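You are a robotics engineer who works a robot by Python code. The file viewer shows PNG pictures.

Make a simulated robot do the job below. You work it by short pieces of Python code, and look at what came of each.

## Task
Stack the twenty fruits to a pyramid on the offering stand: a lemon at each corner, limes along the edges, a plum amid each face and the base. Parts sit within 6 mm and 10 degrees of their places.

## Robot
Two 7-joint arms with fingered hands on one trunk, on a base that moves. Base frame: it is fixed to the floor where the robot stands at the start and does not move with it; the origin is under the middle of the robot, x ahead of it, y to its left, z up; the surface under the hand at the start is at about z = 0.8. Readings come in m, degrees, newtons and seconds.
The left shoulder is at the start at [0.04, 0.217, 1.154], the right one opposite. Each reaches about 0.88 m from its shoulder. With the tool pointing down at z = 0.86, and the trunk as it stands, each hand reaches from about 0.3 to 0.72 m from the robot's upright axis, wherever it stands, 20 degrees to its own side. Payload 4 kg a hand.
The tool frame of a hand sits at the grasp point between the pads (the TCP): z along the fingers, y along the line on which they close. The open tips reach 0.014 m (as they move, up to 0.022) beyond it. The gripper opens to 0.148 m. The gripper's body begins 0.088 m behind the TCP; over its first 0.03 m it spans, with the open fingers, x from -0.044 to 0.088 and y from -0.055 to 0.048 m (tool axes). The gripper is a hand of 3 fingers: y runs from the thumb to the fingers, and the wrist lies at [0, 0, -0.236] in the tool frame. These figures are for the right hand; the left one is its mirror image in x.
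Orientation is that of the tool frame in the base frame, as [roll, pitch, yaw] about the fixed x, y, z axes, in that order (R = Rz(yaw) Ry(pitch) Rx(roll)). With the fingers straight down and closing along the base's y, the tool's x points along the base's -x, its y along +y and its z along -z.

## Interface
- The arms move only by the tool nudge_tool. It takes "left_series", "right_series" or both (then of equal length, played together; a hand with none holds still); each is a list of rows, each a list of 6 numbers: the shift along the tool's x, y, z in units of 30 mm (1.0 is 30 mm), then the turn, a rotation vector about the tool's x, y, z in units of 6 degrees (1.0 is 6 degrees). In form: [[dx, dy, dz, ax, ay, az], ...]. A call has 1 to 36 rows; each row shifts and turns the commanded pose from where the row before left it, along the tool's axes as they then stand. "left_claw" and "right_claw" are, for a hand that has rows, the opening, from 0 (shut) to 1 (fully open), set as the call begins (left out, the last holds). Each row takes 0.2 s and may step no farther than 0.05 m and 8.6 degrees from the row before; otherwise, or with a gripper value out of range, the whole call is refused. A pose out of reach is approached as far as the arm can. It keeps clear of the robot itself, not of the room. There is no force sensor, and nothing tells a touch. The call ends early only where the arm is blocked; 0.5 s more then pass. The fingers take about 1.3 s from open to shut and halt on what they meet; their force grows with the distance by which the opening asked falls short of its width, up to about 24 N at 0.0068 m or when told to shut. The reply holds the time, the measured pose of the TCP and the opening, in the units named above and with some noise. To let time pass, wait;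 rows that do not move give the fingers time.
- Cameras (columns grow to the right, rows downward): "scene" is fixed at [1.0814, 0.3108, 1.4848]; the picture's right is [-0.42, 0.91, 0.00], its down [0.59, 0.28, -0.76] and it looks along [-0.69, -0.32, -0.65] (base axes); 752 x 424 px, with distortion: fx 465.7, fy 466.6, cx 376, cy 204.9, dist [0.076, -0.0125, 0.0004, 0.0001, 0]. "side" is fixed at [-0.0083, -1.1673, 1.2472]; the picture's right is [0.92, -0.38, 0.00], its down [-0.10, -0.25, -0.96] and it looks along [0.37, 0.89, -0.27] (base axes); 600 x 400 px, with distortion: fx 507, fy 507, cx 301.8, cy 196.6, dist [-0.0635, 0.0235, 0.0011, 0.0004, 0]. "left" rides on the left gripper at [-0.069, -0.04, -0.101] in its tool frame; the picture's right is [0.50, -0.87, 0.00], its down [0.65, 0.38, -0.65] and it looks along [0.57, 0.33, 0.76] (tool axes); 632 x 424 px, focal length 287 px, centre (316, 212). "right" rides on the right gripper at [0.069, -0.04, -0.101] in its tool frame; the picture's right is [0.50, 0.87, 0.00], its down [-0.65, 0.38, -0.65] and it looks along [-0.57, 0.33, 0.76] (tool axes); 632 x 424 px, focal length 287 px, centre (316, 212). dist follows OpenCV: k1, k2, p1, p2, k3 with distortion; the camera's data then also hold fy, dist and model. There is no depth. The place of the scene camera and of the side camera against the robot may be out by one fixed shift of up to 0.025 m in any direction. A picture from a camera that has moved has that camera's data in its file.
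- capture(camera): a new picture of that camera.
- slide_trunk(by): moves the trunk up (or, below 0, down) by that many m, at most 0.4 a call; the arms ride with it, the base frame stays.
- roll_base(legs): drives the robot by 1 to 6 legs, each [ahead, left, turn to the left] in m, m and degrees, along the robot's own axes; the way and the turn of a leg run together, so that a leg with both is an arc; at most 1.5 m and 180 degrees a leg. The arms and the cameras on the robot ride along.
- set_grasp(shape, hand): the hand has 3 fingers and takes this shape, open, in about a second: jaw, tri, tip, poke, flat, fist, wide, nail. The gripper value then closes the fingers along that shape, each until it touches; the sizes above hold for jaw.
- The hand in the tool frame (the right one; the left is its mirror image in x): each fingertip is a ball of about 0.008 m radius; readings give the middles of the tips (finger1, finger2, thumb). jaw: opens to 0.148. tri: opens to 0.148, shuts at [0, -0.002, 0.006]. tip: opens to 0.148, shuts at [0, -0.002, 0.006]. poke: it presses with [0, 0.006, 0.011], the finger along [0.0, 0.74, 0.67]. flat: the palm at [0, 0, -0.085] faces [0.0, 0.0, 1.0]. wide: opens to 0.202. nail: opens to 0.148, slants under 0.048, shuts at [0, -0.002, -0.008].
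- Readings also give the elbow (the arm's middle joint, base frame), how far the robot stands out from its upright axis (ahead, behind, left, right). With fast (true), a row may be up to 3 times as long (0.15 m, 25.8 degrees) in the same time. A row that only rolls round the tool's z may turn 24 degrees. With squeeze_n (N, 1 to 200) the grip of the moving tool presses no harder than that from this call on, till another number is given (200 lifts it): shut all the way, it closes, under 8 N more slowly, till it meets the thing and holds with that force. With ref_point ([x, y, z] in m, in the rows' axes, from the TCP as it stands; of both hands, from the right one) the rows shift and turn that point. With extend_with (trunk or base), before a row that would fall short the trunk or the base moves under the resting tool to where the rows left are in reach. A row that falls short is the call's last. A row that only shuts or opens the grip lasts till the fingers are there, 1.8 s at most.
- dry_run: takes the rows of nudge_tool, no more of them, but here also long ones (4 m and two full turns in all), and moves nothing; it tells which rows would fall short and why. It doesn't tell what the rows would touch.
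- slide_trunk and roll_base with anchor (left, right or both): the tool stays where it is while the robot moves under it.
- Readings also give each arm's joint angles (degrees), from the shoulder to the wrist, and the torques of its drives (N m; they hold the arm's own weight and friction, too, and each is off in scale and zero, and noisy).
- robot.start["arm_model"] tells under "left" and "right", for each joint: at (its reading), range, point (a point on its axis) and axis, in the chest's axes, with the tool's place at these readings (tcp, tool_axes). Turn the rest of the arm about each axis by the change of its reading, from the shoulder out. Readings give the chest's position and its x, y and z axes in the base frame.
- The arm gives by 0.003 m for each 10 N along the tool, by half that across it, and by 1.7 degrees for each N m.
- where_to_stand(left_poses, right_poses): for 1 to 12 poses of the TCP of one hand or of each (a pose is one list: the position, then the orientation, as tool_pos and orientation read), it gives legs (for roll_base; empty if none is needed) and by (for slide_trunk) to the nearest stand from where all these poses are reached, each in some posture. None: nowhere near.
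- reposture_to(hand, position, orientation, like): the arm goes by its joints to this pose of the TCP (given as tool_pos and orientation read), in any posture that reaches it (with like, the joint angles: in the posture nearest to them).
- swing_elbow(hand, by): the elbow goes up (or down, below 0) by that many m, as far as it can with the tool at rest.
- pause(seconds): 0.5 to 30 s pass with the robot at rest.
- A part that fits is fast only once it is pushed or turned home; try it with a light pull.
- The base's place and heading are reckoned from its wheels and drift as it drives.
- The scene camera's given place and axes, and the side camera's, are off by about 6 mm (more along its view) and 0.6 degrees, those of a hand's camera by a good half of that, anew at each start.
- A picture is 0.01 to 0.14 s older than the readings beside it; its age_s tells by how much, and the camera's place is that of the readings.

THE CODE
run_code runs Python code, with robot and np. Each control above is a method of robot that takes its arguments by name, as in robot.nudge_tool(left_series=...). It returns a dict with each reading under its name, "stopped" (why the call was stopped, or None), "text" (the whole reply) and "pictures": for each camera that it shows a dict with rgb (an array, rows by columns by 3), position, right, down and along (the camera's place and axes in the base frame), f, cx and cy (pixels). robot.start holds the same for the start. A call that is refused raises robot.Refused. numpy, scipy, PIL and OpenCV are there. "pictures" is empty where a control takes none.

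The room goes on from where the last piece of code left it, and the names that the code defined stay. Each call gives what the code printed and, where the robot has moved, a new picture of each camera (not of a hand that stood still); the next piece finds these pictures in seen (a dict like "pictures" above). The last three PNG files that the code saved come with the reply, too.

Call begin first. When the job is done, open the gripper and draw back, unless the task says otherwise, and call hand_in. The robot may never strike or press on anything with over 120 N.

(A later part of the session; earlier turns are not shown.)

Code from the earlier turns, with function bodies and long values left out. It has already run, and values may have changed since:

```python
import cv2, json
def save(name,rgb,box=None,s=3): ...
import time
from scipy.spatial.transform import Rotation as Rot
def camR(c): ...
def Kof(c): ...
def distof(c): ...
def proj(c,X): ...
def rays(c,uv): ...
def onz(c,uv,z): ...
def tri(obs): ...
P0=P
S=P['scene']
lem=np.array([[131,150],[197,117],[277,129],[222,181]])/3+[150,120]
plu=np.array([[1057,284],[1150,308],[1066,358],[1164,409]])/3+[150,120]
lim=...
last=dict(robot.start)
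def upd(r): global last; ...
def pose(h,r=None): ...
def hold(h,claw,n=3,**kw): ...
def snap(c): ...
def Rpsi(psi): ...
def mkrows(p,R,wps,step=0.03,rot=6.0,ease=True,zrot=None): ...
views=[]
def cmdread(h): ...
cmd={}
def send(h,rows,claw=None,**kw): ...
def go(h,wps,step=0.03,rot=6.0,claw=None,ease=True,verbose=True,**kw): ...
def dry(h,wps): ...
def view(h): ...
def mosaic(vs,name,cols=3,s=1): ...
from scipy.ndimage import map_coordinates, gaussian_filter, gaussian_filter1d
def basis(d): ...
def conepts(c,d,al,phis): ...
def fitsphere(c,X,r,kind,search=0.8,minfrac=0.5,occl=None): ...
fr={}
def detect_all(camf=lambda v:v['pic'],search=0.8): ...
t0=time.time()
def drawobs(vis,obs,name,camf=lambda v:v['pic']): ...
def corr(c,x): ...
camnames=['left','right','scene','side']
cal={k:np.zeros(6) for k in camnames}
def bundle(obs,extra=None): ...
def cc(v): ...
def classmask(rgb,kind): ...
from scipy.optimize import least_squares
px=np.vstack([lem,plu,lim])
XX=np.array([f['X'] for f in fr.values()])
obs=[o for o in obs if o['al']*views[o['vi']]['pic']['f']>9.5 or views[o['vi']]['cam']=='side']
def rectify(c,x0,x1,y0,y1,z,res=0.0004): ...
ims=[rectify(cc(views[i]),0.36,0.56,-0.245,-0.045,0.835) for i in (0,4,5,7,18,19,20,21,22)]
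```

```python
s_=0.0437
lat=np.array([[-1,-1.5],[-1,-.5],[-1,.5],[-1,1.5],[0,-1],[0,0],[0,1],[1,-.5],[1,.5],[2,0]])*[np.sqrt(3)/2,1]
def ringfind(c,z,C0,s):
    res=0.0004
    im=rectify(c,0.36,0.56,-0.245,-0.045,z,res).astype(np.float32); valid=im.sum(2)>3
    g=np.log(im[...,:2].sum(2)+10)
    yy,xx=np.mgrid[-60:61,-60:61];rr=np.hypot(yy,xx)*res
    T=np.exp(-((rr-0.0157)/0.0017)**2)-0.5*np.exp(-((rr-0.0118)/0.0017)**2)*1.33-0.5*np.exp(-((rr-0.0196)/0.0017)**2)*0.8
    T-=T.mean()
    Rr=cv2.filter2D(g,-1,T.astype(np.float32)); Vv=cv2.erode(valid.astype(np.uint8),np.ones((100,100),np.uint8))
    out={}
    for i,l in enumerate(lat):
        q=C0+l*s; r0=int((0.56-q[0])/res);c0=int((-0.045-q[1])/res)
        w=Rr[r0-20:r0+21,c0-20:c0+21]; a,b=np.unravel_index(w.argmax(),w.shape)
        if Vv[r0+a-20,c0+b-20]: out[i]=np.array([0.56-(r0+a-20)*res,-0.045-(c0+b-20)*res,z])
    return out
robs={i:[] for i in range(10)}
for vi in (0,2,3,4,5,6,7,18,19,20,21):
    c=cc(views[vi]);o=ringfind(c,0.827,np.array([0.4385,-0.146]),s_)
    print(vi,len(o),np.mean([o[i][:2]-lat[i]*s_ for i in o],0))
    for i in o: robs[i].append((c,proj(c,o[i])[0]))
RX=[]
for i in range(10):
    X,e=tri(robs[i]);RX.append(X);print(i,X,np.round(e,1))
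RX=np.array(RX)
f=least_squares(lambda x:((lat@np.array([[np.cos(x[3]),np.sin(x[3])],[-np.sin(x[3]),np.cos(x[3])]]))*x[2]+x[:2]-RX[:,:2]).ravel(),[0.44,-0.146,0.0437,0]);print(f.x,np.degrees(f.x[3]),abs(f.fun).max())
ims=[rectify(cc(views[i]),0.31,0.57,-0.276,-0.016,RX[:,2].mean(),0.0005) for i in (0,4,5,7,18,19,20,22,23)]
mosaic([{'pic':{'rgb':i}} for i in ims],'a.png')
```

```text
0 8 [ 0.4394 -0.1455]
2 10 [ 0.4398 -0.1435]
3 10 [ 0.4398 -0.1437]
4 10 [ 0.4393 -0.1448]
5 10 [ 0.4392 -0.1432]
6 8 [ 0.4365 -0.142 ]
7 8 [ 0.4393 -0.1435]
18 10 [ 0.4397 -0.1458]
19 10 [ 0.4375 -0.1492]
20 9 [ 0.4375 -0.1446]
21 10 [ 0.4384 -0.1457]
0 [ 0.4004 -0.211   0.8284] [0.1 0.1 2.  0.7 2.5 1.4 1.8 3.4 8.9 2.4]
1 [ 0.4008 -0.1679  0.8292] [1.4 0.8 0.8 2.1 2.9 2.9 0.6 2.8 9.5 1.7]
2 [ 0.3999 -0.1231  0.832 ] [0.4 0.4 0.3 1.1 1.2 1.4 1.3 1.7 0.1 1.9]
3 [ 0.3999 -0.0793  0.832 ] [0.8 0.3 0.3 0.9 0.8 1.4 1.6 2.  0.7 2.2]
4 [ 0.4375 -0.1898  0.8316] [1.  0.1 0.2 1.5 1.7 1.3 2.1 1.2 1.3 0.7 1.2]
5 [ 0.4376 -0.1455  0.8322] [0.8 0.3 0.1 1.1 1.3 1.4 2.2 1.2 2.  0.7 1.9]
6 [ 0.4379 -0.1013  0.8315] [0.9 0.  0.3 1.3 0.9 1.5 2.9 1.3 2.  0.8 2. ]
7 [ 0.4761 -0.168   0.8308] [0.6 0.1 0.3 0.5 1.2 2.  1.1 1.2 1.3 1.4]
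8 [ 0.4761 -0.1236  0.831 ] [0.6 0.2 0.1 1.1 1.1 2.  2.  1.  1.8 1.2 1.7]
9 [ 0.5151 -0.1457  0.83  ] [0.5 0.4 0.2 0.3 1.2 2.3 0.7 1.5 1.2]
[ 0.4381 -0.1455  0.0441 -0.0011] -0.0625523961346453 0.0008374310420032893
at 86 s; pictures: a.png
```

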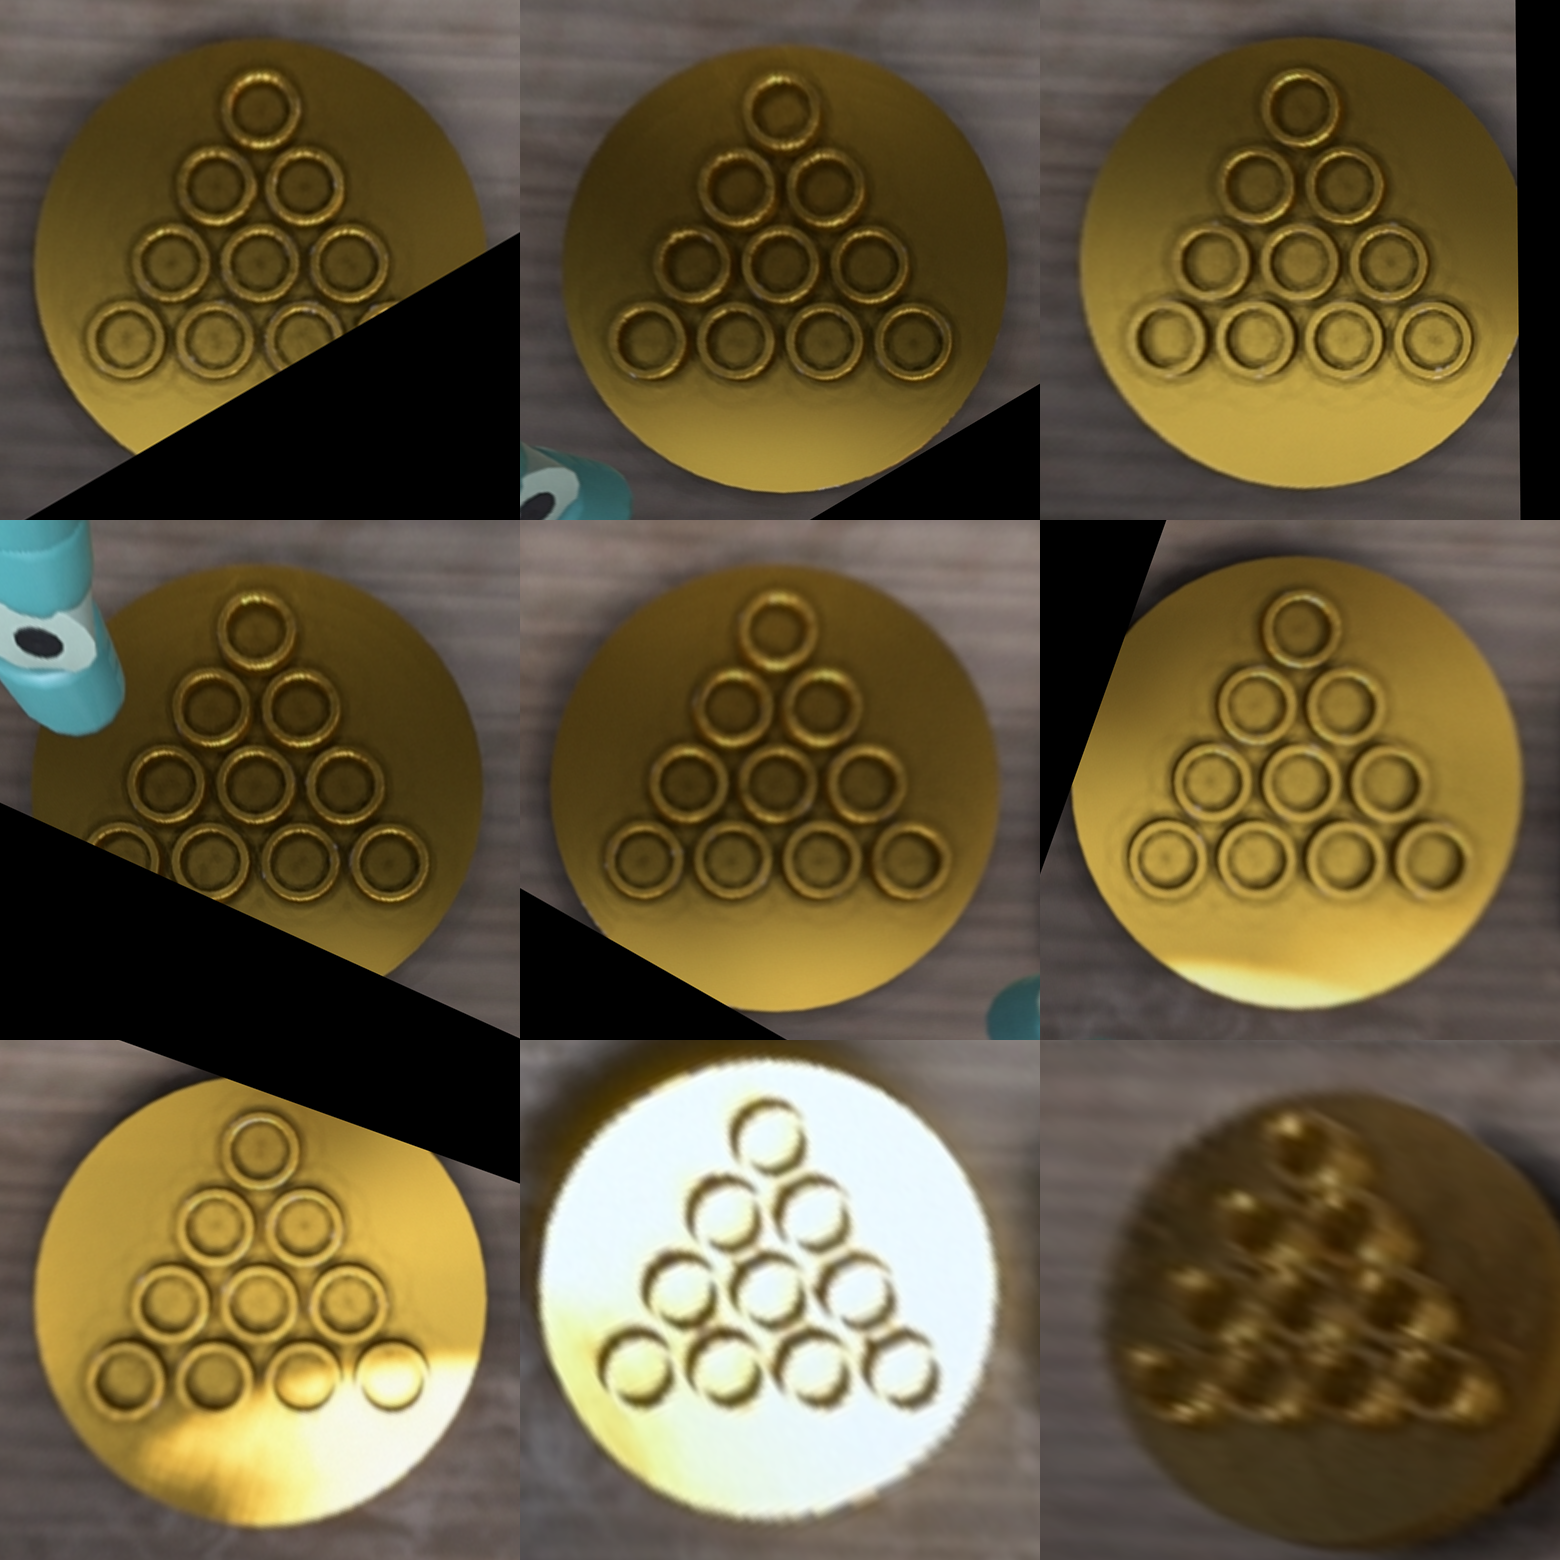

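```python
go('left',[([0.42,0.0,1.0],Rpsi(-30)),([0.42,0.05,1.0],Rpsi(90))],rot=7)
fp={}
for w in (0.056,0.042):
    hold('left',w/0.148,4); p=view('left'); v=views.pop()
    fp[w]=(v,last['left_fingertips'],last['left_gripper_width']); print(fp[w][1:])
def toolcam(v):
    c=dict(cc(v)); Ri=v['tR'].inv()
    c['position']=Ri.apply(c['position']-v['tp'])
    for k in ('right','down','along'): c[k]=Ri.apply(c[k])
    return c
def planeview(c,az,off=0,res=0.0002):
    er=np.array([np.cos(az),np.sin(az),0]);et=np.array([-np.sin(az),np.cos(az),0])
    rs=np.arange(0,0.10,res);zs=np.arange(-0.09,0.03,res)
    G=rs[None,:,None]*er+zs[:,None,None]*np.array([0,0,1.])+off*et
    p=proj(c,G.reshape(-1,3)).reshape(len(zs),len(rs),2).astype(np.float32)
    im=cv2.remap(c['rgb'],p[...,0],p[...,1],cv2.INTER_CUBIC)
    for k in range(0,600,50): im[k,::4]=255
    for k in range(0,500,50): im[::4,k]=255
    return im
ims=[]
for w in fp:
    c=toolcam(fp[w][0]); print(c['position'])
    for az,sg in ((-90,-1),(150,1)):
        im=planeview(c,np.radians(az),sg*0.0); ims.append(im)
save('a.png',np.hstack(ims),None,1)
im=fp[0.042][0]['pic']['rgb'].copy();c=toolcam(fp[0.042][0])
im=cv2.resize(im,None,fx=3,fy=3,interpolation=cv2.INTER_CUBIC)
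for t in fp[0.042][1]:
    t=np.array(t);v=t-c['position'];d=np.linalg.norm(v)
    for e in proj(c,c['position']+conepts(c,v/d,np.arcsin(0.008/d),np.linspace(0,6.28,40))[:,0]): cv2.circle(im,tuple(int(x) for x in (e+0.5)*3),1,(255,0,0),-1)
save('b.png',im,(0,300,1896,1272),1)
```

```text
left t 93.5 pos [0.4194 0.0511 1.0042] err mm [-0.6  1.1  4.2] rot err [-0.2  0.2 -0. ] w 0.1474
([[-0.0314, 0.0182, 0.0062], [0.0312, 0.0178, 0.0064], [-0.0004, -0.0366, 0.0057]], 0.0557)
([[-0.0245, 0.0132, 0.0063], [0.0246, 0.0138, 0.0061], [0.0, -0.0295, 0.0063]], 0.0419)
[-0.0648 -0.042  -0.1024]
[-0.0648 -0.042  -0.1024]
at 98 s; pictures: scene, left, side, a.png, b.png
```

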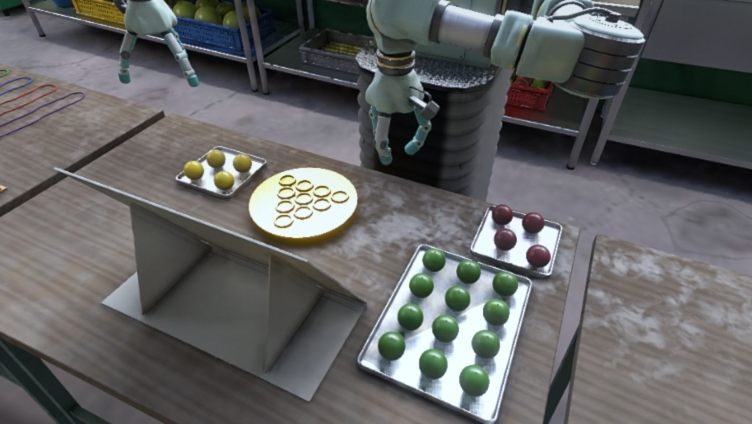

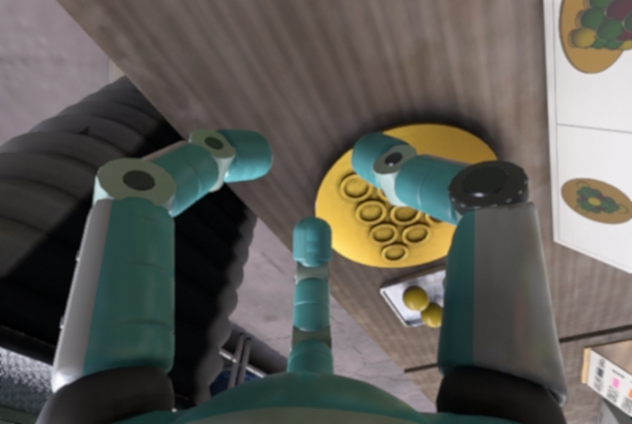

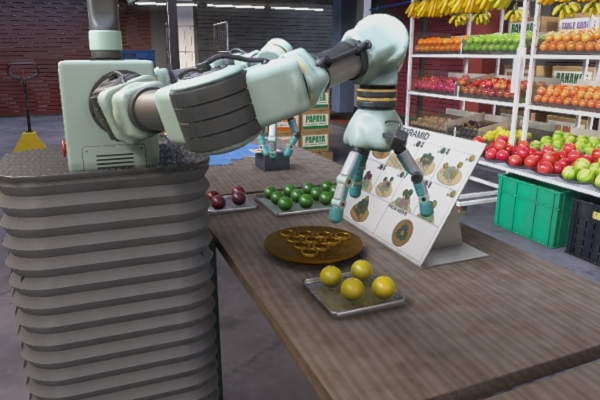

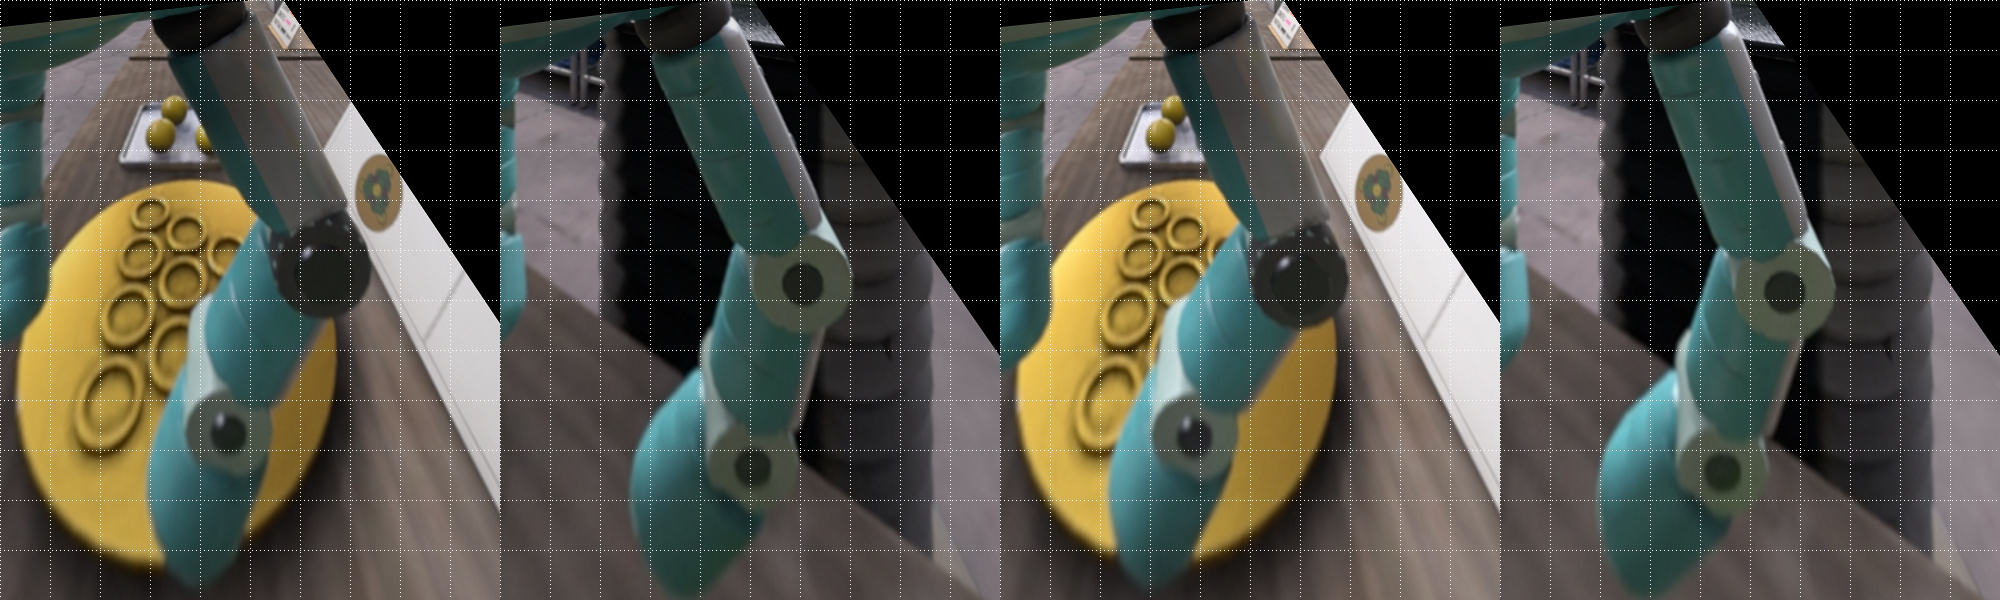

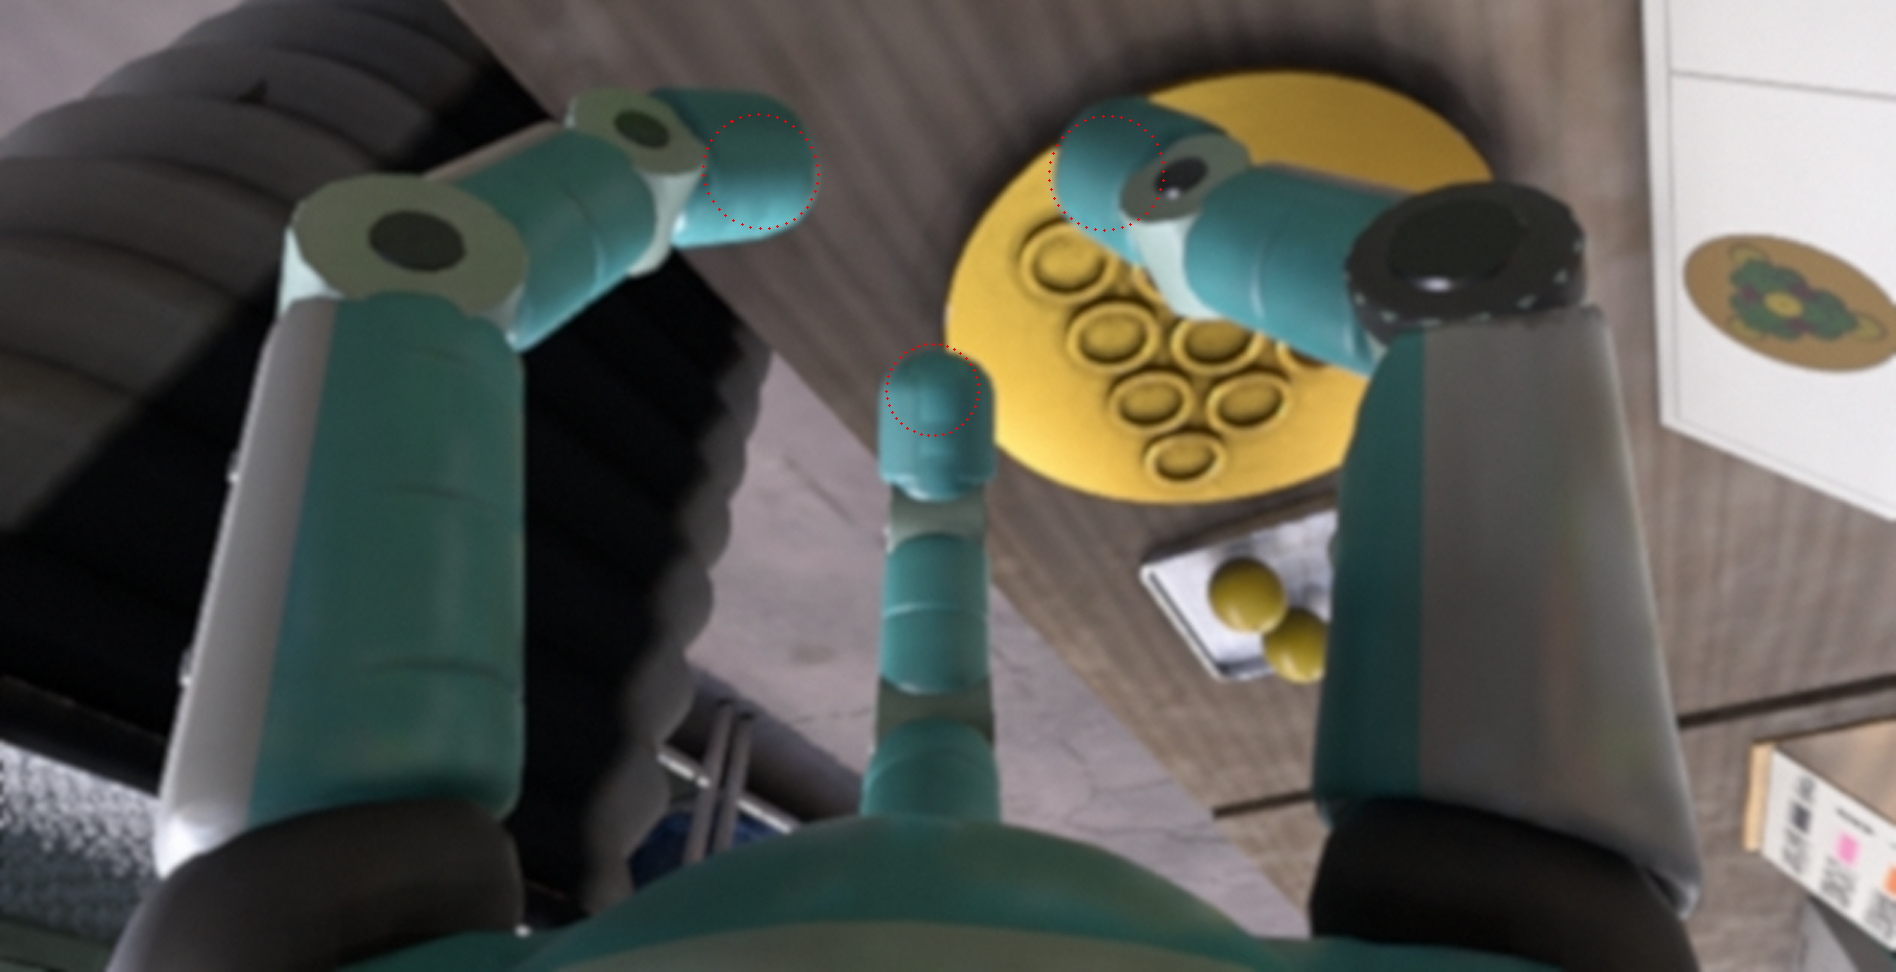

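```python
c=toolcam(fp[0.042][0])
for az,uv,hw in ((-90,[393.3,159.3],0.008),(-90,[485,181.7],0.0095),(150,[214,142.7],0.008),(150,[139,180.3],0.009)):
    a=np.radians(az);er=np.array([np.cos(a),np.sin(a),0]);et=np.array([-np.sin(a),np.cos(a),0])
    off=hw*np.sign(et@c['position']);d=rays(c,uv)[0];X=c['position']+d*(off-et@c['position'])/(et@d);print(az,er@X,X[2])
# right hand leans so that its camera looks level at the left fingers
Rr=Rot.from_euler('x',30,degrees=True)*Rpsi(60)
print(Rr.apply([0,0,1]),Rr.apply([-0.57,0.33,0.76]),Rr.apply([0.069,-0.04,-0.101]))
print(dry('right',[([0.42,-0.17,0.97],Rr)]))
go('right',[([0.42,-0.19,0.97],Rr)],rot=7)
go('left',[([0.42,0.0,1.0],Rpsi(90))])
sv=[]
for ps in (90,30):
    go('left',[([0.42,0.0,1.0],Rpsi(ps))],rot=7)
    view('right'); v=views.pop(); sv.append((v,pose('left'),last['left_fingertips']))
ims=[]
for v,(tp,tR),ft in sv:
    c=dict(cc(v));Ri=tR.inv();c['position']=Ri.apply(c['position']-tp)
    for k in ('right','down','along'): c[k]=Ri.apply(c[k])
    print(c['position'])
    for az in (-90,30,150): ims.append(planeview(c,np.radians(az)))
mosaic([{'pic':{'rgb':i}} for i in ims],'a.png')
```

```text
-90 0.03921330486264525 -0.015397199433472272
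-90 0.05747143178755321 -0.043794624926638784
150 0.04324364068683773 -0.007976215084468996
150 0.05398705821571359 -0.0410566412745891
[-0.     0.5   -0.866] [-0.0008  0.9504 -0.3289] [ 0.0001 -0.1196  0.0476]
every row is in reach
right fingertips at the last pose, as now bent (base frame): [[0.349, -0.203, 0.944], [0.419, -0.096, 1.005], [0.491, -0.202, 0.944]]
right t 101.6 pos [ 0.4204 -0.191   0.9711] err mm [ 0.4 -1.   1.1] rot err [ 0.02 -0.23  0.3 ] w 0.1481
left t 102.6 pos [0.4192 0.0004 1.0001] err mm [-0.8  0.4  0.1] rot err [ 0.2  0.3 -0.2] w 0.0419
left t 103.0 pos [0.4182 0.0006 1.0007] err mm [-1.8  0.6  0.7] rot err [ 0.1  0.3 -0.2] w 0.0419
left t 106.1 pos [0.4209 0.0017 1.0016] err mm [0.9 1.7 1.6] rot err [0.22 0.01 0.  ] w 0.0419
[ 0.307  -0.0041 -0.0176]
[ 0.1532 -0.2667 -0.0166]
at 107 s; pictures: scene, right, left, side, a.png
```

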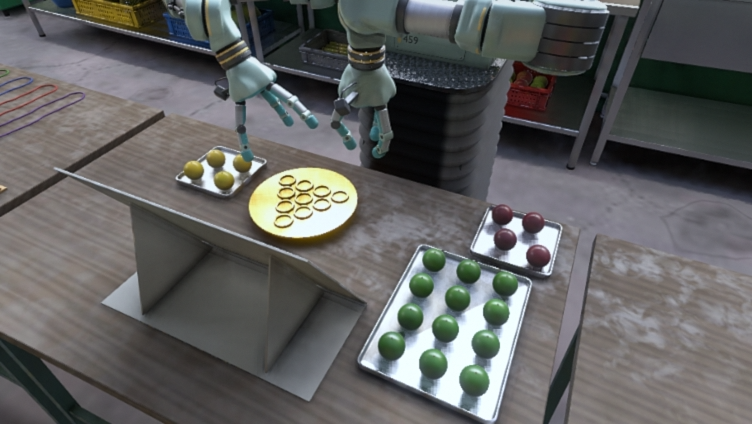

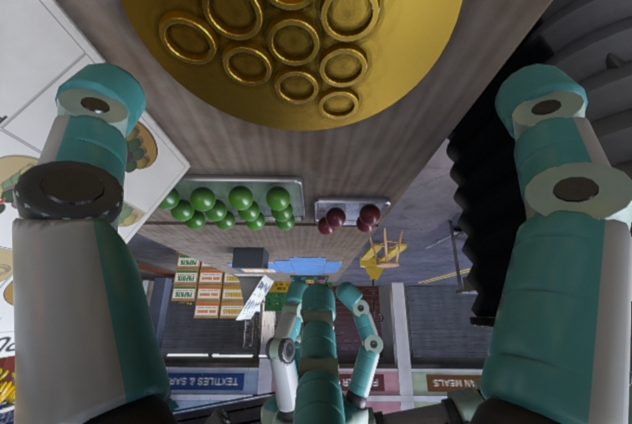

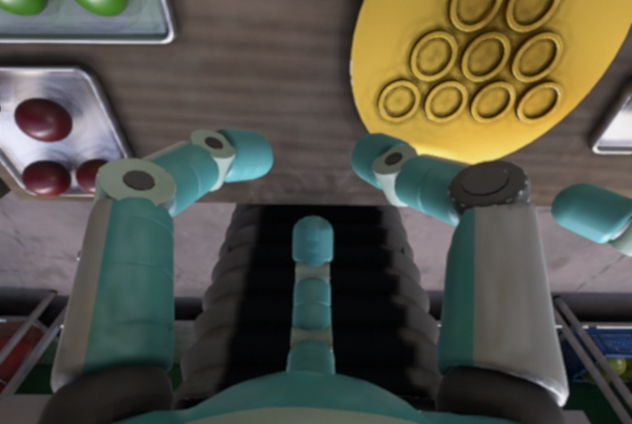

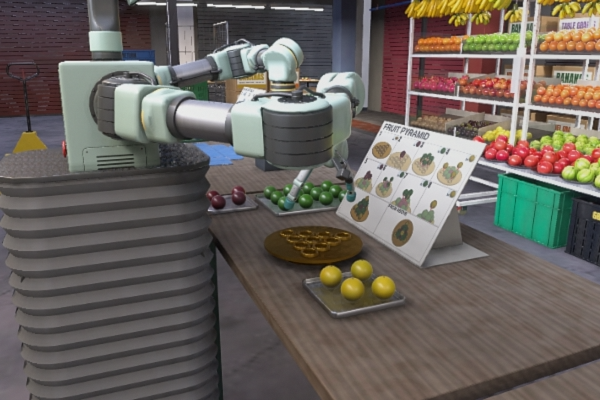

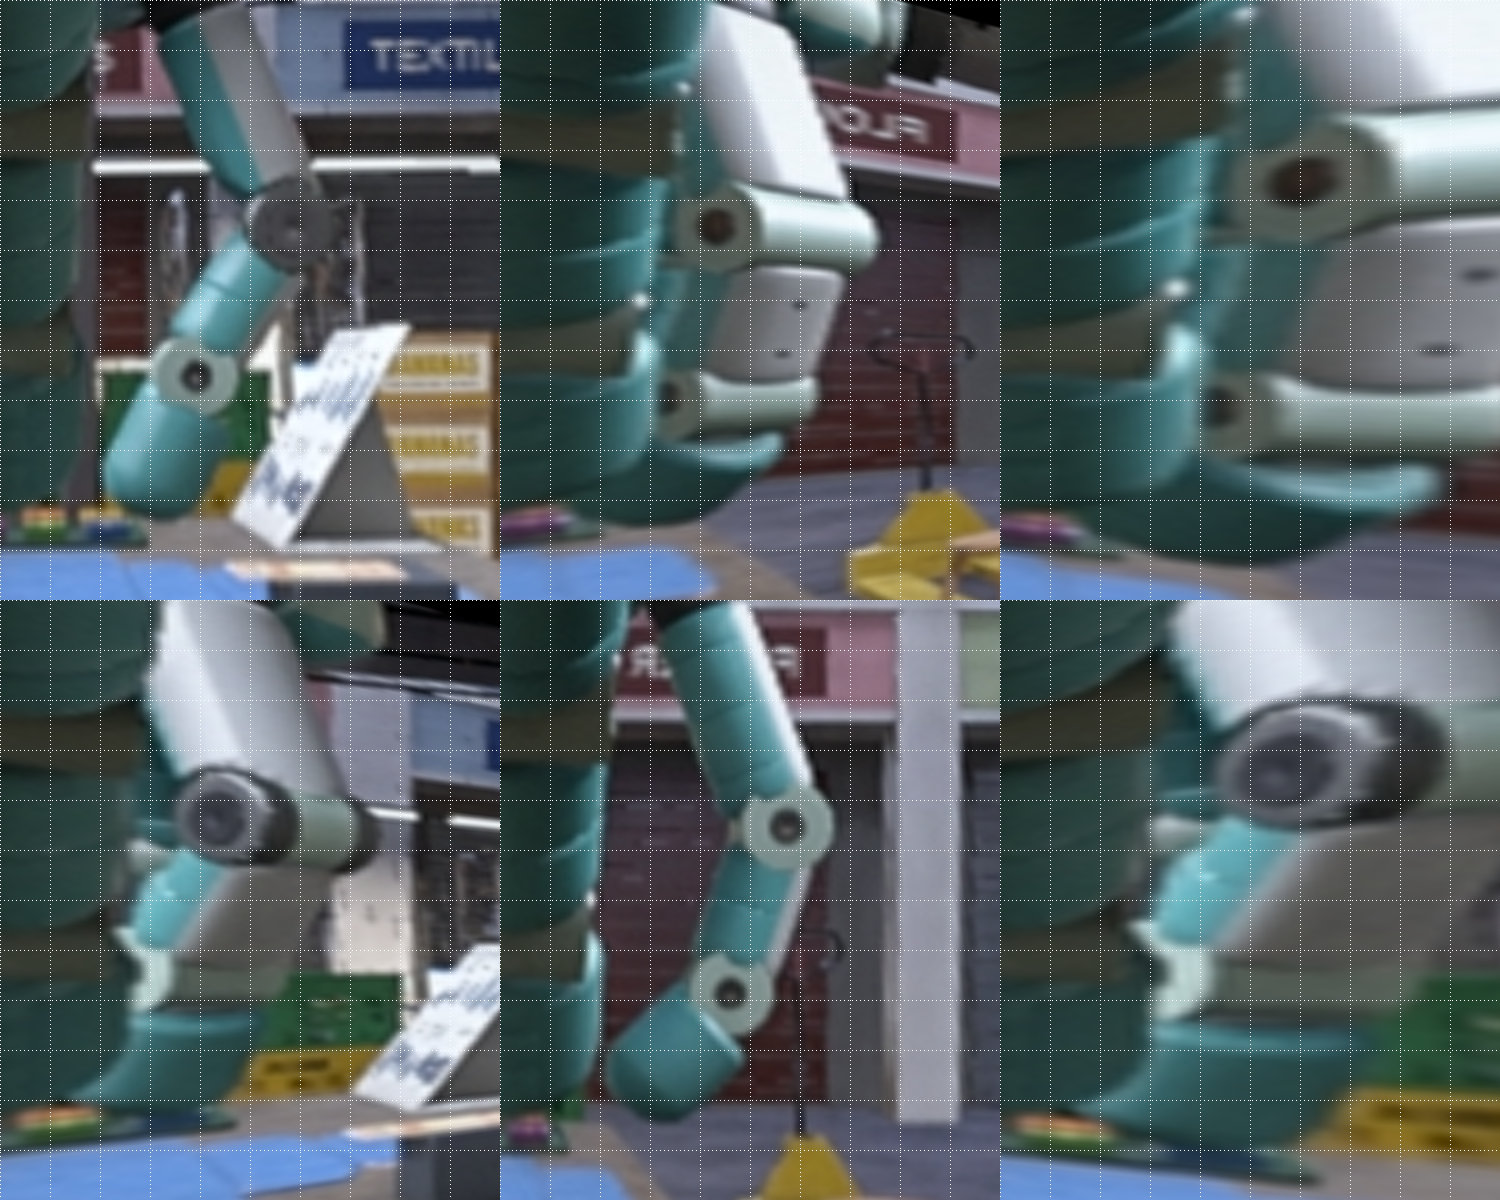

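```python
go('right',[([0.40,-0.32,1.02],Rpsi(55)),([0.38,-0.52,1.02],Rpsi(50))],rot=7)
RB=0.0213;SP=0.0441
def handpts(h,dr=0.0):
    """spheres (x,y,z,r) in tool frame at fruit opening, tips dr further out"""
    out=[]
    for az,th in ((-90,1),(30,0),(150,0)):
        a=np.radians(az)
        if th: ch=[[(0.031,0.004,0.0105),(0.0365,-0.008,0.0105)],[(0.0392,-0.015,0.0095),(0.058,-0.044,0.011),(0.038,-0.09,0.012)]]
        else: ch=[[(0.032,0.004,0.0105),(0.041,-0.005,0.0105)],[(0.046,-0.011,0.0095),(0.057,-0.0445,0.011),(0.038,-0.09,0.012)]]
        for cidx in ch:
            for p,q in zip(cidx[:-1],cidx[1:]):
                for t in np.linspace(0,1,7):
                    r,z,rad=np.array(p)*(1-t)+np.array(q)*t
                    r+=dr*np.clip((z+0.09)/0.08,0,1)
                    out.append([r*np.cos(a),r*np.sin(a),z,rad])
    return np.array(out)
def Rtilt(psi,tilt,az):
    """hand spun by psi, then leaned so that the wrist goes toward azimuth az"""
    a=np.radians(az)
    return Rot.from_rotvec(np.radians(tilt)*np.array([-np.sin(a),np.cos(a),0]))*Rpsi(psi)
def clearance(R,X,others,delta,drs=(0,0.003),zfloor=None):
    tcp=X-R.apply([0,0,0.006+delta]);m=1
    for dr in drs:
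        H=handpts('left',dr);W=tcp+R.apply(H[:,:3])
        if len(others): m=min(m,(np.linalg.norm(W[:,None]-np.array(others)[None],axis=2)-H[:,3:4]-RB).min())
        if zfloor is not None: m=min(m,(W[:,2]-H[:,3]).min()-zfloor)
    return m
def nb(angs): return [SP*np.array([np.cos(np.radians(a)),np.sin(np.radians(a)),0]) for a in angs]
for name,angs in (('1',[0]),('2',[-30,30]),('3',[-60,0,60])):
    for delta in (0.002,0.005,0.008):
        for hgt in (0.0,0.003):
            row=[]
            for tilt in (0,20,25,30,35,40,45):
                row.append(max((round(clearance(Rtilt(ps,tilt,180),np.array([0,0,hgt]),nb(angs),delta)*1000,1),ps) for ps in range(-30,330,30)))
            print(name,delta,hgt,[(float(a),b) for a,b in row])
```

```text
right t 110.4 pos [ 0.3789 -0.521   1.0184] err mm [-1.1 -1.  -1.6] rot err [0.05 0.22 0.4 ] w 0.1481
1 0.002 0.0 [(7.9, 270), (10.4, 270), (11.3, 270), (12.2, 270), (13.3, 270), (14.4, 270), (15.5, 270)]
1 0.002 0.003 [(8.3, 270), (11.1, 270), (12.1, 270), (13.1, 270), (14.2, 270), (15.3, 270), (16.5, 270)]
1 0.005 0.0 [(8.3, 270), (11.8, 270), (12.9, 270), (14.1, 270), (15.3, 270), (16.5, 270), (17.8, 270)]
1 0.005 0.003 [(8.9, 270), (12.7, 270), (13.9, 270), (15.1, 270), (16.3, 270), (17.6, 270), (18.8, 270)]
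1 0.008 0.0 [(8.9, 270), (13.4, 270), (14.7, 270), (16.0, 270), (17.4, 270), (18.7, 270), (20.1, 270)]
1 0.008 0.003 [(9.8, 270), (14.5, 270), (15.8, 270), (17.2, 270), (18.5, 270), (19.9, 270), (21.2, 270)]
2 0.002 0.0 [(-9.0, 90), (-3.9, 210), (-1.9, 210), (0.1, 210), (2.2, 210), (4.4, 210), (6.6, 210)]
2 0.002 0.003 [(-8.3, 90), (-2.1, 210), (-0.0, 210), (2.1, 210), (4.2, 210), (6.4, 210), (8.6, 210)]
2 0.005 0.0 [(-8.3, 90), (-1.9, 90), (0.2, 210), (2.4, 210), (4.6, 210), (6.8, 210), (9.0, 210)]
2 0.005 0.003 [(-7.2, 90), (-0.0, 210), (2.2, 210), (4.4, 210), (6.6, 210), (8.9, 210), (11.1, 210)]
2 0.008 0.0 [(-7.2, 90), (0.2, 90), (2.4, 210), (4.7, 210), (7.0, 210), (9.3, 210), (11.6, 210)]
2 0.008 0.003 [(-5.9, 90), (2.2, 210), (4.5, 210), (6.8, 210), (9.1, 210), (11.4, 210), (13.7, 210)]
3 0.002 0.0 [(-9.2, 300), (-7.7, 180), (-7.4, 180), (-5.4, 90), (-2.4, 90), (0.6, 210), (3.4, 210)]
3 0.002 0.003 [(-8.4, 300), (-7.1, 180), (-6.0, 90), (-3.0, 90), (-0.0, 210), (2.9, 90), (5.6, 210)]
3 0.005 0.0 [(-8.4, 300), (-6.1, 180), (-5.5, 90), (-2.4, 90), (0.6, 90), (3.6, 210), (6.4, 210)]
3 0.005 0.003 [(-7.4, 300), (-5.2, 180), (-3.1, 90), (-0.0, 90), (3.0, 210), (5.9, 90), (8.1, 90)]
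3 0.008 0.0 [(-7.4, 300), (-4.3, 180), (-2.5, 90), (0.5, 90), (3.6, 90), (6.6, 210), (9.4, 210)]
3 0.008 0.003 [(-6.0, 300), (-3.2, 180), (-0.1, 90), (3.0, 90), (6.0, 210), (8.9, 90), (10.0, 90)]
at 110 s; pictures: scene, right, side
```

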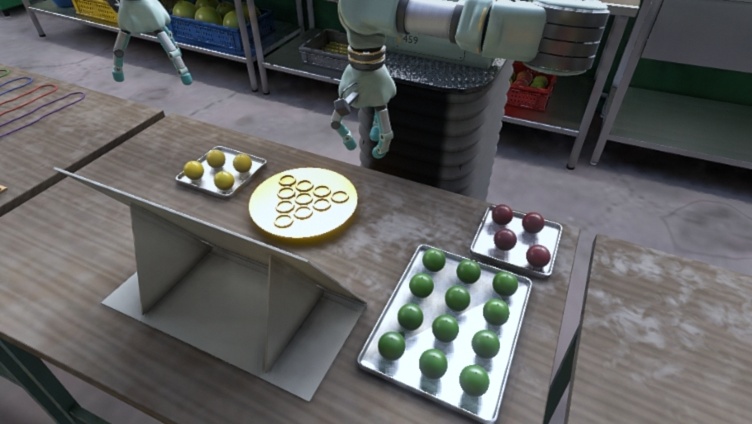

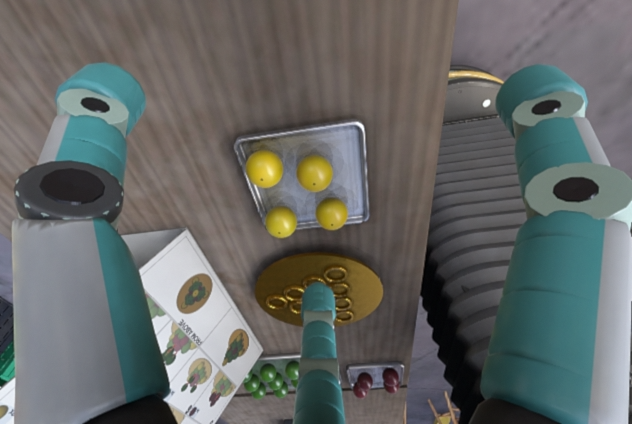

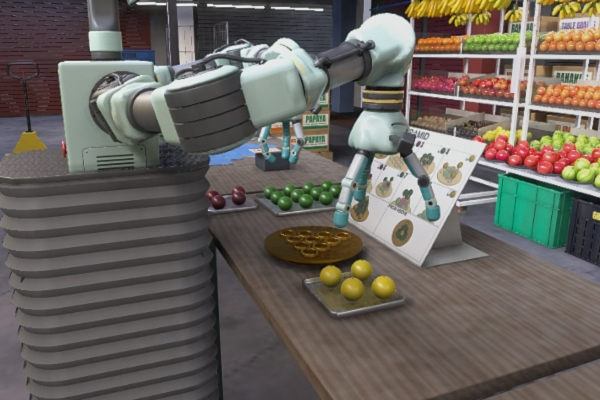

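```python
C0=np.array([0.4381,-0.1455]);Z1=0.8475;DZ=np.sqrt((2*RB)**2-SP**2/3)
def pol(r,a,z): return np.array([C0[0]+r*np.cos(np.radians(a)),C0[1]+r*np.sin(np.radians(a)),z])
def mkslots():
    T={'c':pol(0,0,Z1)}
    for a in range(30,360,60): T['a%d'%a]=pol(SP,a,Z1)
    for a in (0,120,240):
        T['k%d'%a]=pol(SP*3**.5,a,Z1); T['m%d'%a]=pol(2*SP/3**.5,a,Z1+DZ); T['n%d'%a]=pol(SP/3**.5,a,Z1+2*DZ); T['p%d'%(a+60)]=pol(SP/3**.5,a+60,Z1+DZ)
    T['top']=pol(0,0,Z1+3*DZ); return T
T=mkslots();placed={}
tray={k:dict(f) for k,f in fr.items()}
def settle(h,p,R,tol=0.0006,n=4,gain=0.7,verbose=True):
    for i in range(n+1):
        mp,mR=pose(h); e=np.array(p)-mp; er=(R*mR.inv()).as_rotvec()
        if (np.linalg.norm(e)<tol and np.degrees(np.linalg.norm(er))<0.9) or i==n: break
        cp,cR=cmd[h]
        q=cp+gain*e; Q=Rot.from_rotvec(er*(0.6 if np.degrees(np.linalg.norm(er))>0.9 else 0))*cR
        rows=mkrows(cp,cR,[(q,Q)])+[[0]*6]
        send(h,rows); cmd[h]=(q,Q)
    if verbose: print(' settle',i,'err mm',(-e*1000).round(1),'deg',np.degrees(np.linalg.norm(er)).round(2),'cmd off',((cmd[h][0]-p)*1000).round(1))
def shift(h,d,step=0.008,claw=None,tail=1,**kw):
    cp,cR=cmd[h];q=cp+np.array(d)
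    send(h,mkrows(cp,cR,[(q,cR)],step)+[[0]*6]*tail,claw,**kw);cmd[h]=(q,cR)
def look(h):
    p,rr=snap(h); return corr(p,cal[h])
RK={'plum':0.02105,'lime':0.0213,'lemon':0.0215}
def seeball(c,X,kind,search=0.4,minfrac=0.3):
    o=fitsphere(c,X,RK[kind],kind,search,minfrac)
    if o is None: return None
    o['Xr']=c['position']+o['d']*RK[kind]/np.sin(o['al'])
    o['Xz']=c['position']+o['d']*(X[2]-c['position'][2])/o['d'][2]
    return o
def others(k): return [f['X'] for j,f in tray.items() if j!=k]
DELTA=0.005
for k in ('P0','P1','P2','P3'):
    print(k,[(ps,round(clearance(Rpsi(ps),tray[k]['X'],others(k),DELTA,(0,0.007))*1000,1)) for ps in range(0,120,10)])
```

```text
P0 [(0, np.float64(-1.0)), (10, np.float64(4.2)), (20, np.float64(10.7)), (30, np.float64(3.9)), (40, np.float64(-2.6)), (50, np.float64(-8.1)), (60, np.float64(-10.9)), (70, np.float64(-9.8)), (80, np.float64(-5.4)), (90, np.float64(0.8)), (100, np.float64(2.3)), (110, np.float64(1.5))]
P1 [(0, np.float64(-7.4)), (10, np.float64(-6.6)), (20, np.float64(-3.2)), (30, np.float64(1.9)), (40, np.float64(7.9)), (50, np.float64(11.3)), (60, np.float64(9.9)), (70, np.float64(10.9)), (80, np.float64(10.7)), (90, np.float64(4.0)), (100, np.float64(-2.5)), (110, np.float64(-7.9))]
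P2 [(0, np.float64(4.8)), (10, np.float64(6.2)), (20, np.float64(3.6)), (30, np.float64(-2.3)), (40, np.float64(-5.8)), (50, np.float64(-5.8)), (60, np.float64(-2.3)), (70, np.float64(3.6)), (80, np.float64(10.4)), (90, np.float64(17.3)), (100, np.float64(11.2)), (110, np.float64(6.7))]
P3 [(0, np.float64(0.7)), (10, np.float64(5.3)), (20, np.float64(11.1)), (30, np.float64(17.3)), (40, np.float64(14.4)), (50, np.float64(13.9)), (60, np.float64(16.7)), (70, np.float64(10.1)), (80, np.float64(3.2)), (90, np.float64(-2.8)), (100, np.float64(-6.4)), (110, np.float64(-6.4))]
at 110 s; pictures: none, as the robot has not moved
```

```python
def tcpfor(X,R,delta=DELTA): return np.array(X)-R.apply([0,0,0.006+delta])
h='left';k='P2';R=Rpsi(90);X=tray[k]['X'];g=tcpfor(X,R)
go(h,[(g+[0,0,0.12],R),(g+[0,0,0.035],R)],claw=0.056/0.148,rot=7)
settle(h,g+[0,0,0.035],R)
c=look(h)
for j in ('P0','P1','P2','P3'):
    o=seeball(c,tray[j]['X'],'plum')
    if o: print(j,round(o['frac'],2),((o['Xz']-tray[j]['X'])*1000).round(1),((o['Xr']-tray[j]['X'])*1000).round(1))
print(last['left_fingertips'])
```

```text
left t 114.1 pos [0.3763 0.2761 0.875 ] err mm [-1.4  1.8  2.6] rot err [ 0.2 -0.1 -0.1] w 0.0565
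 settle 4 err mm [-1.4  0.3 -0.4] deg 0.25 cmd off [-0.5 -1.2 -2.5]
P0 0.67 [ 1.4 -0.9  0. ] [4.  1.2 3.6]
P2 0.91 [ 2.4 -0.3  0. ] [3.3 1.1 3.3]
P3 0.5 [ 2.1 -0.3  0. ] [ 2.7 -0.3  3.6]
[[-0.0307, 0.0179, 0.005], [0.0313, 0.0176, 0.0062], [0.0, -0.0363, 0.0064]]
at 117 s; pictures: scene, left, side
```

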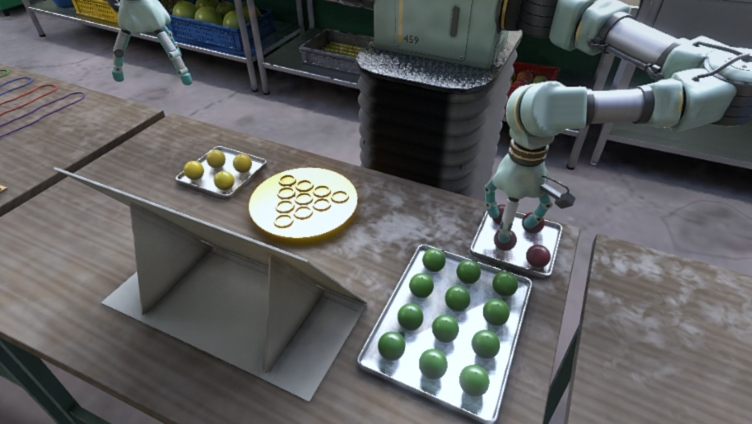

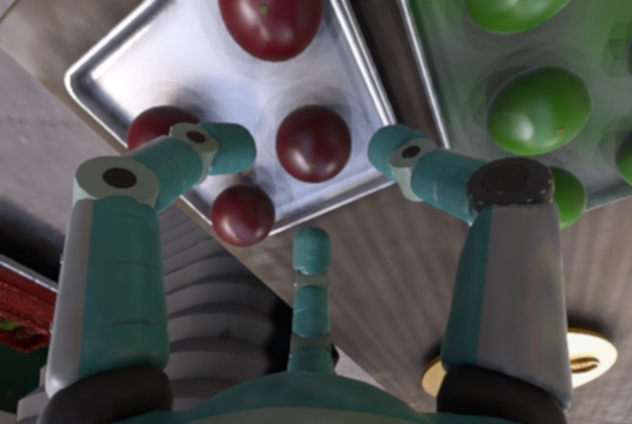

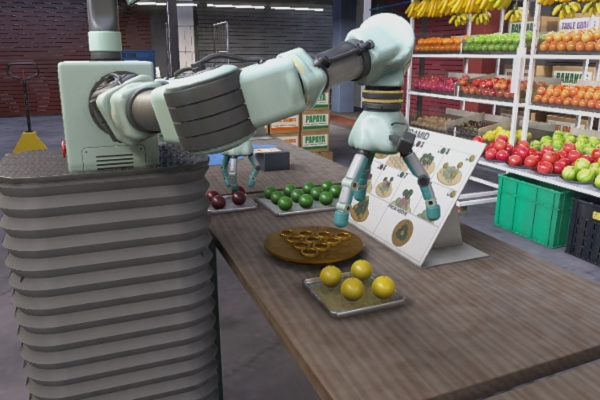

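```python
RB=0.0215;RK={'plum':0.0214,'lime':0.0215,'lemon':0.0215}
def intool(h,c,X,kind,search=0.4):
    o=seeball(c,X,kind,search)
    if o is None: return None
    tp,tR=pose(h); return tR.inv().apply(o['Xr']-tp),o
def rep(h,tag=''):
    mp,mR=pose(h); print(tag,'t',last['time'],'pos',mp,'meas-cmd',((mp-cmd[h][0])*1000).round(1),'rot',np.degrees((mR*cmd[h][1].inv()).as_rotvec()).round(1),'w',last[h+'_gripper_width'])
rep(h)
shift(h,[0.003,0,-0.034]);rep(h)
for i in range(2):
    upd(robot.pause(seconds=0.5));rep(h)
    c=look(h);b,o=intool(h,c,X,'plum');print((b*1000).round(1),o['frac'],o['Xr'],o['Xz'])
```

```text
t 116.6 pos [0.3763 0.2746 0.872 ] meas-cmd [-0.9  1.5  2.1] rot [ 0.2 -0.1 -0.1] w 0.0565
 t 118.1 pos [0.3813 0.2736 0.8394] meas-cmd [1.1 0.5 3.5] rot [ 0.2 -0.1 -0.1] w 0.0565
 t 118.6 pos [0.3811 0.2733 0.8393] meas-cmd [0.9 0.2 3.4] rot [ 0.2 -0.1 -0.1] w 0.0565
[-1.3  2.6 13.5] 0.625 [0.3786 0.2746 0.8258] [0.3788 0.2749 0.8264]
 t 119.1 pos [0.381  0.2733 0.8393] meas-cmd [0.8 0.2 3.4] rot [ 0.2 -0.1 -0.1] w 0.0565
[-1.3  2.5 13.6] 0.703125 [0.3785 0.2746 0.8257] [0.3788 0.275  0.8264]
at 119 s; pictures: scene, left, side
```

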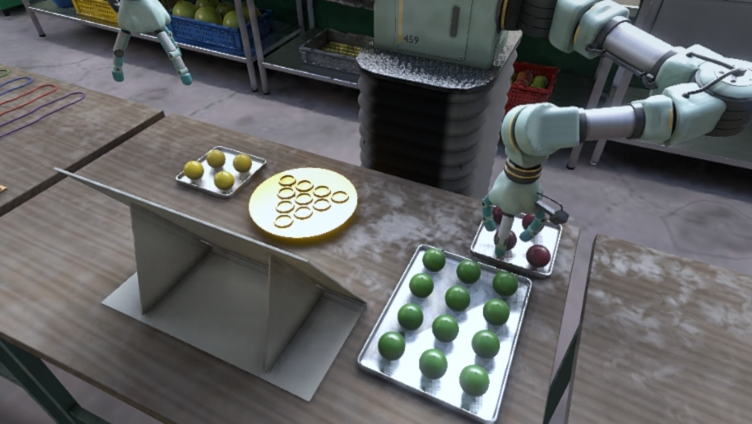

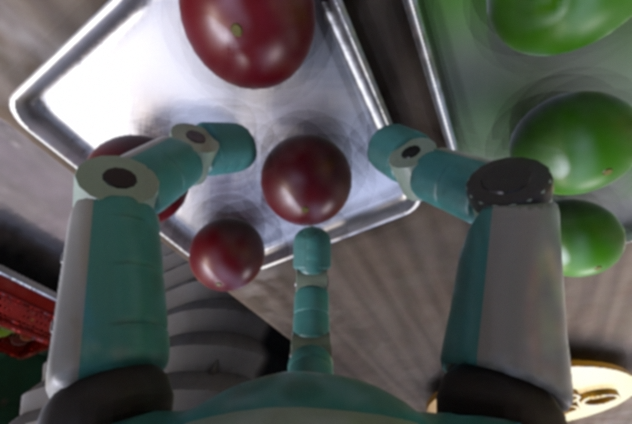

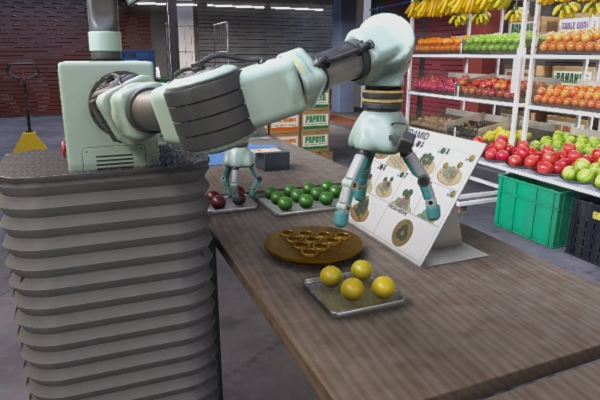

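```python
bstar=np.array([0,0,0.011])
def centre_on(h,X,kind,bstar,tol=0.0009,n=5,gain=0.6):
    for i in range(n+1):
        c=look(h);r=intool(h,c,X,kind)
        if r is None: print('  ball not seen');return None
        b,o=r;e=b-bstar;print('  ball in tool',(b*1000).round(1),round(o['frac'],2),'world',o['Xr'])
        if (np.hypot(*e[:2])<tol and abs(e[2])<1.3*tol) or i==n: return b
        shift(h,cmd[h][1].apply(e)*gain,tail=2)
centre_on(h,X,'plum',bstar);rep(h)
hold(h,0,6,squeeze_n=5);rep(h);print(last['left_fingertips'])
c=look(h);b,o=intool(h,c,X,'plum');print((b*1000).round(1),o['frac'],o['Xr'],o['Xz'])
```

```text
ball in tool [-1.3  2.5 13.5] 0.69 world [0.3785 0.2747 0.8258]
  ball in tool [-0.1  1.8  9.1] 0.67 world [0.3787 0.2745 0.8274]
  ball in tool [ 1.8 -2.4 11.6] 0.67 world [0.38   0.2732 0.8261]
  ball in tool [-1.6 -0.1 11.6] 0.66 world [0.3792 0.275  0.827 ]
  ball in tool [-1.   0.6 11.1] 0.58 world [0.3792 0.2752 0.8276]
  ball in tool [-0.8  0.6 11. ] 0.62 world [0.3792 0.2751 0.8277]
 t 122.6 pos [0.3798 0.2742 0.8387] meas-cmd [ 1.  -0.2  3.9] rot [ 0.2 -0.1 -0.1] w 0.0565
 t 124.8 pos [0.3798 0.2741 0.8387] meas-cmd [ 1.  -0.3  3.9] rot [ 0.2 -0.1 -0.1] w 0.0379
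[[-0.0247, 0.0138, 0.0066], [0.0241, 0.015, 0.0063], [-0.0006, -0.0264, 0.0065]]
[-1.1  0.4 10.9] 0.4375 [0.3794 0.2753 0.8279] [0.3789 0.2745 0.8264]
at 125 s; pictures: scene, left, side
```

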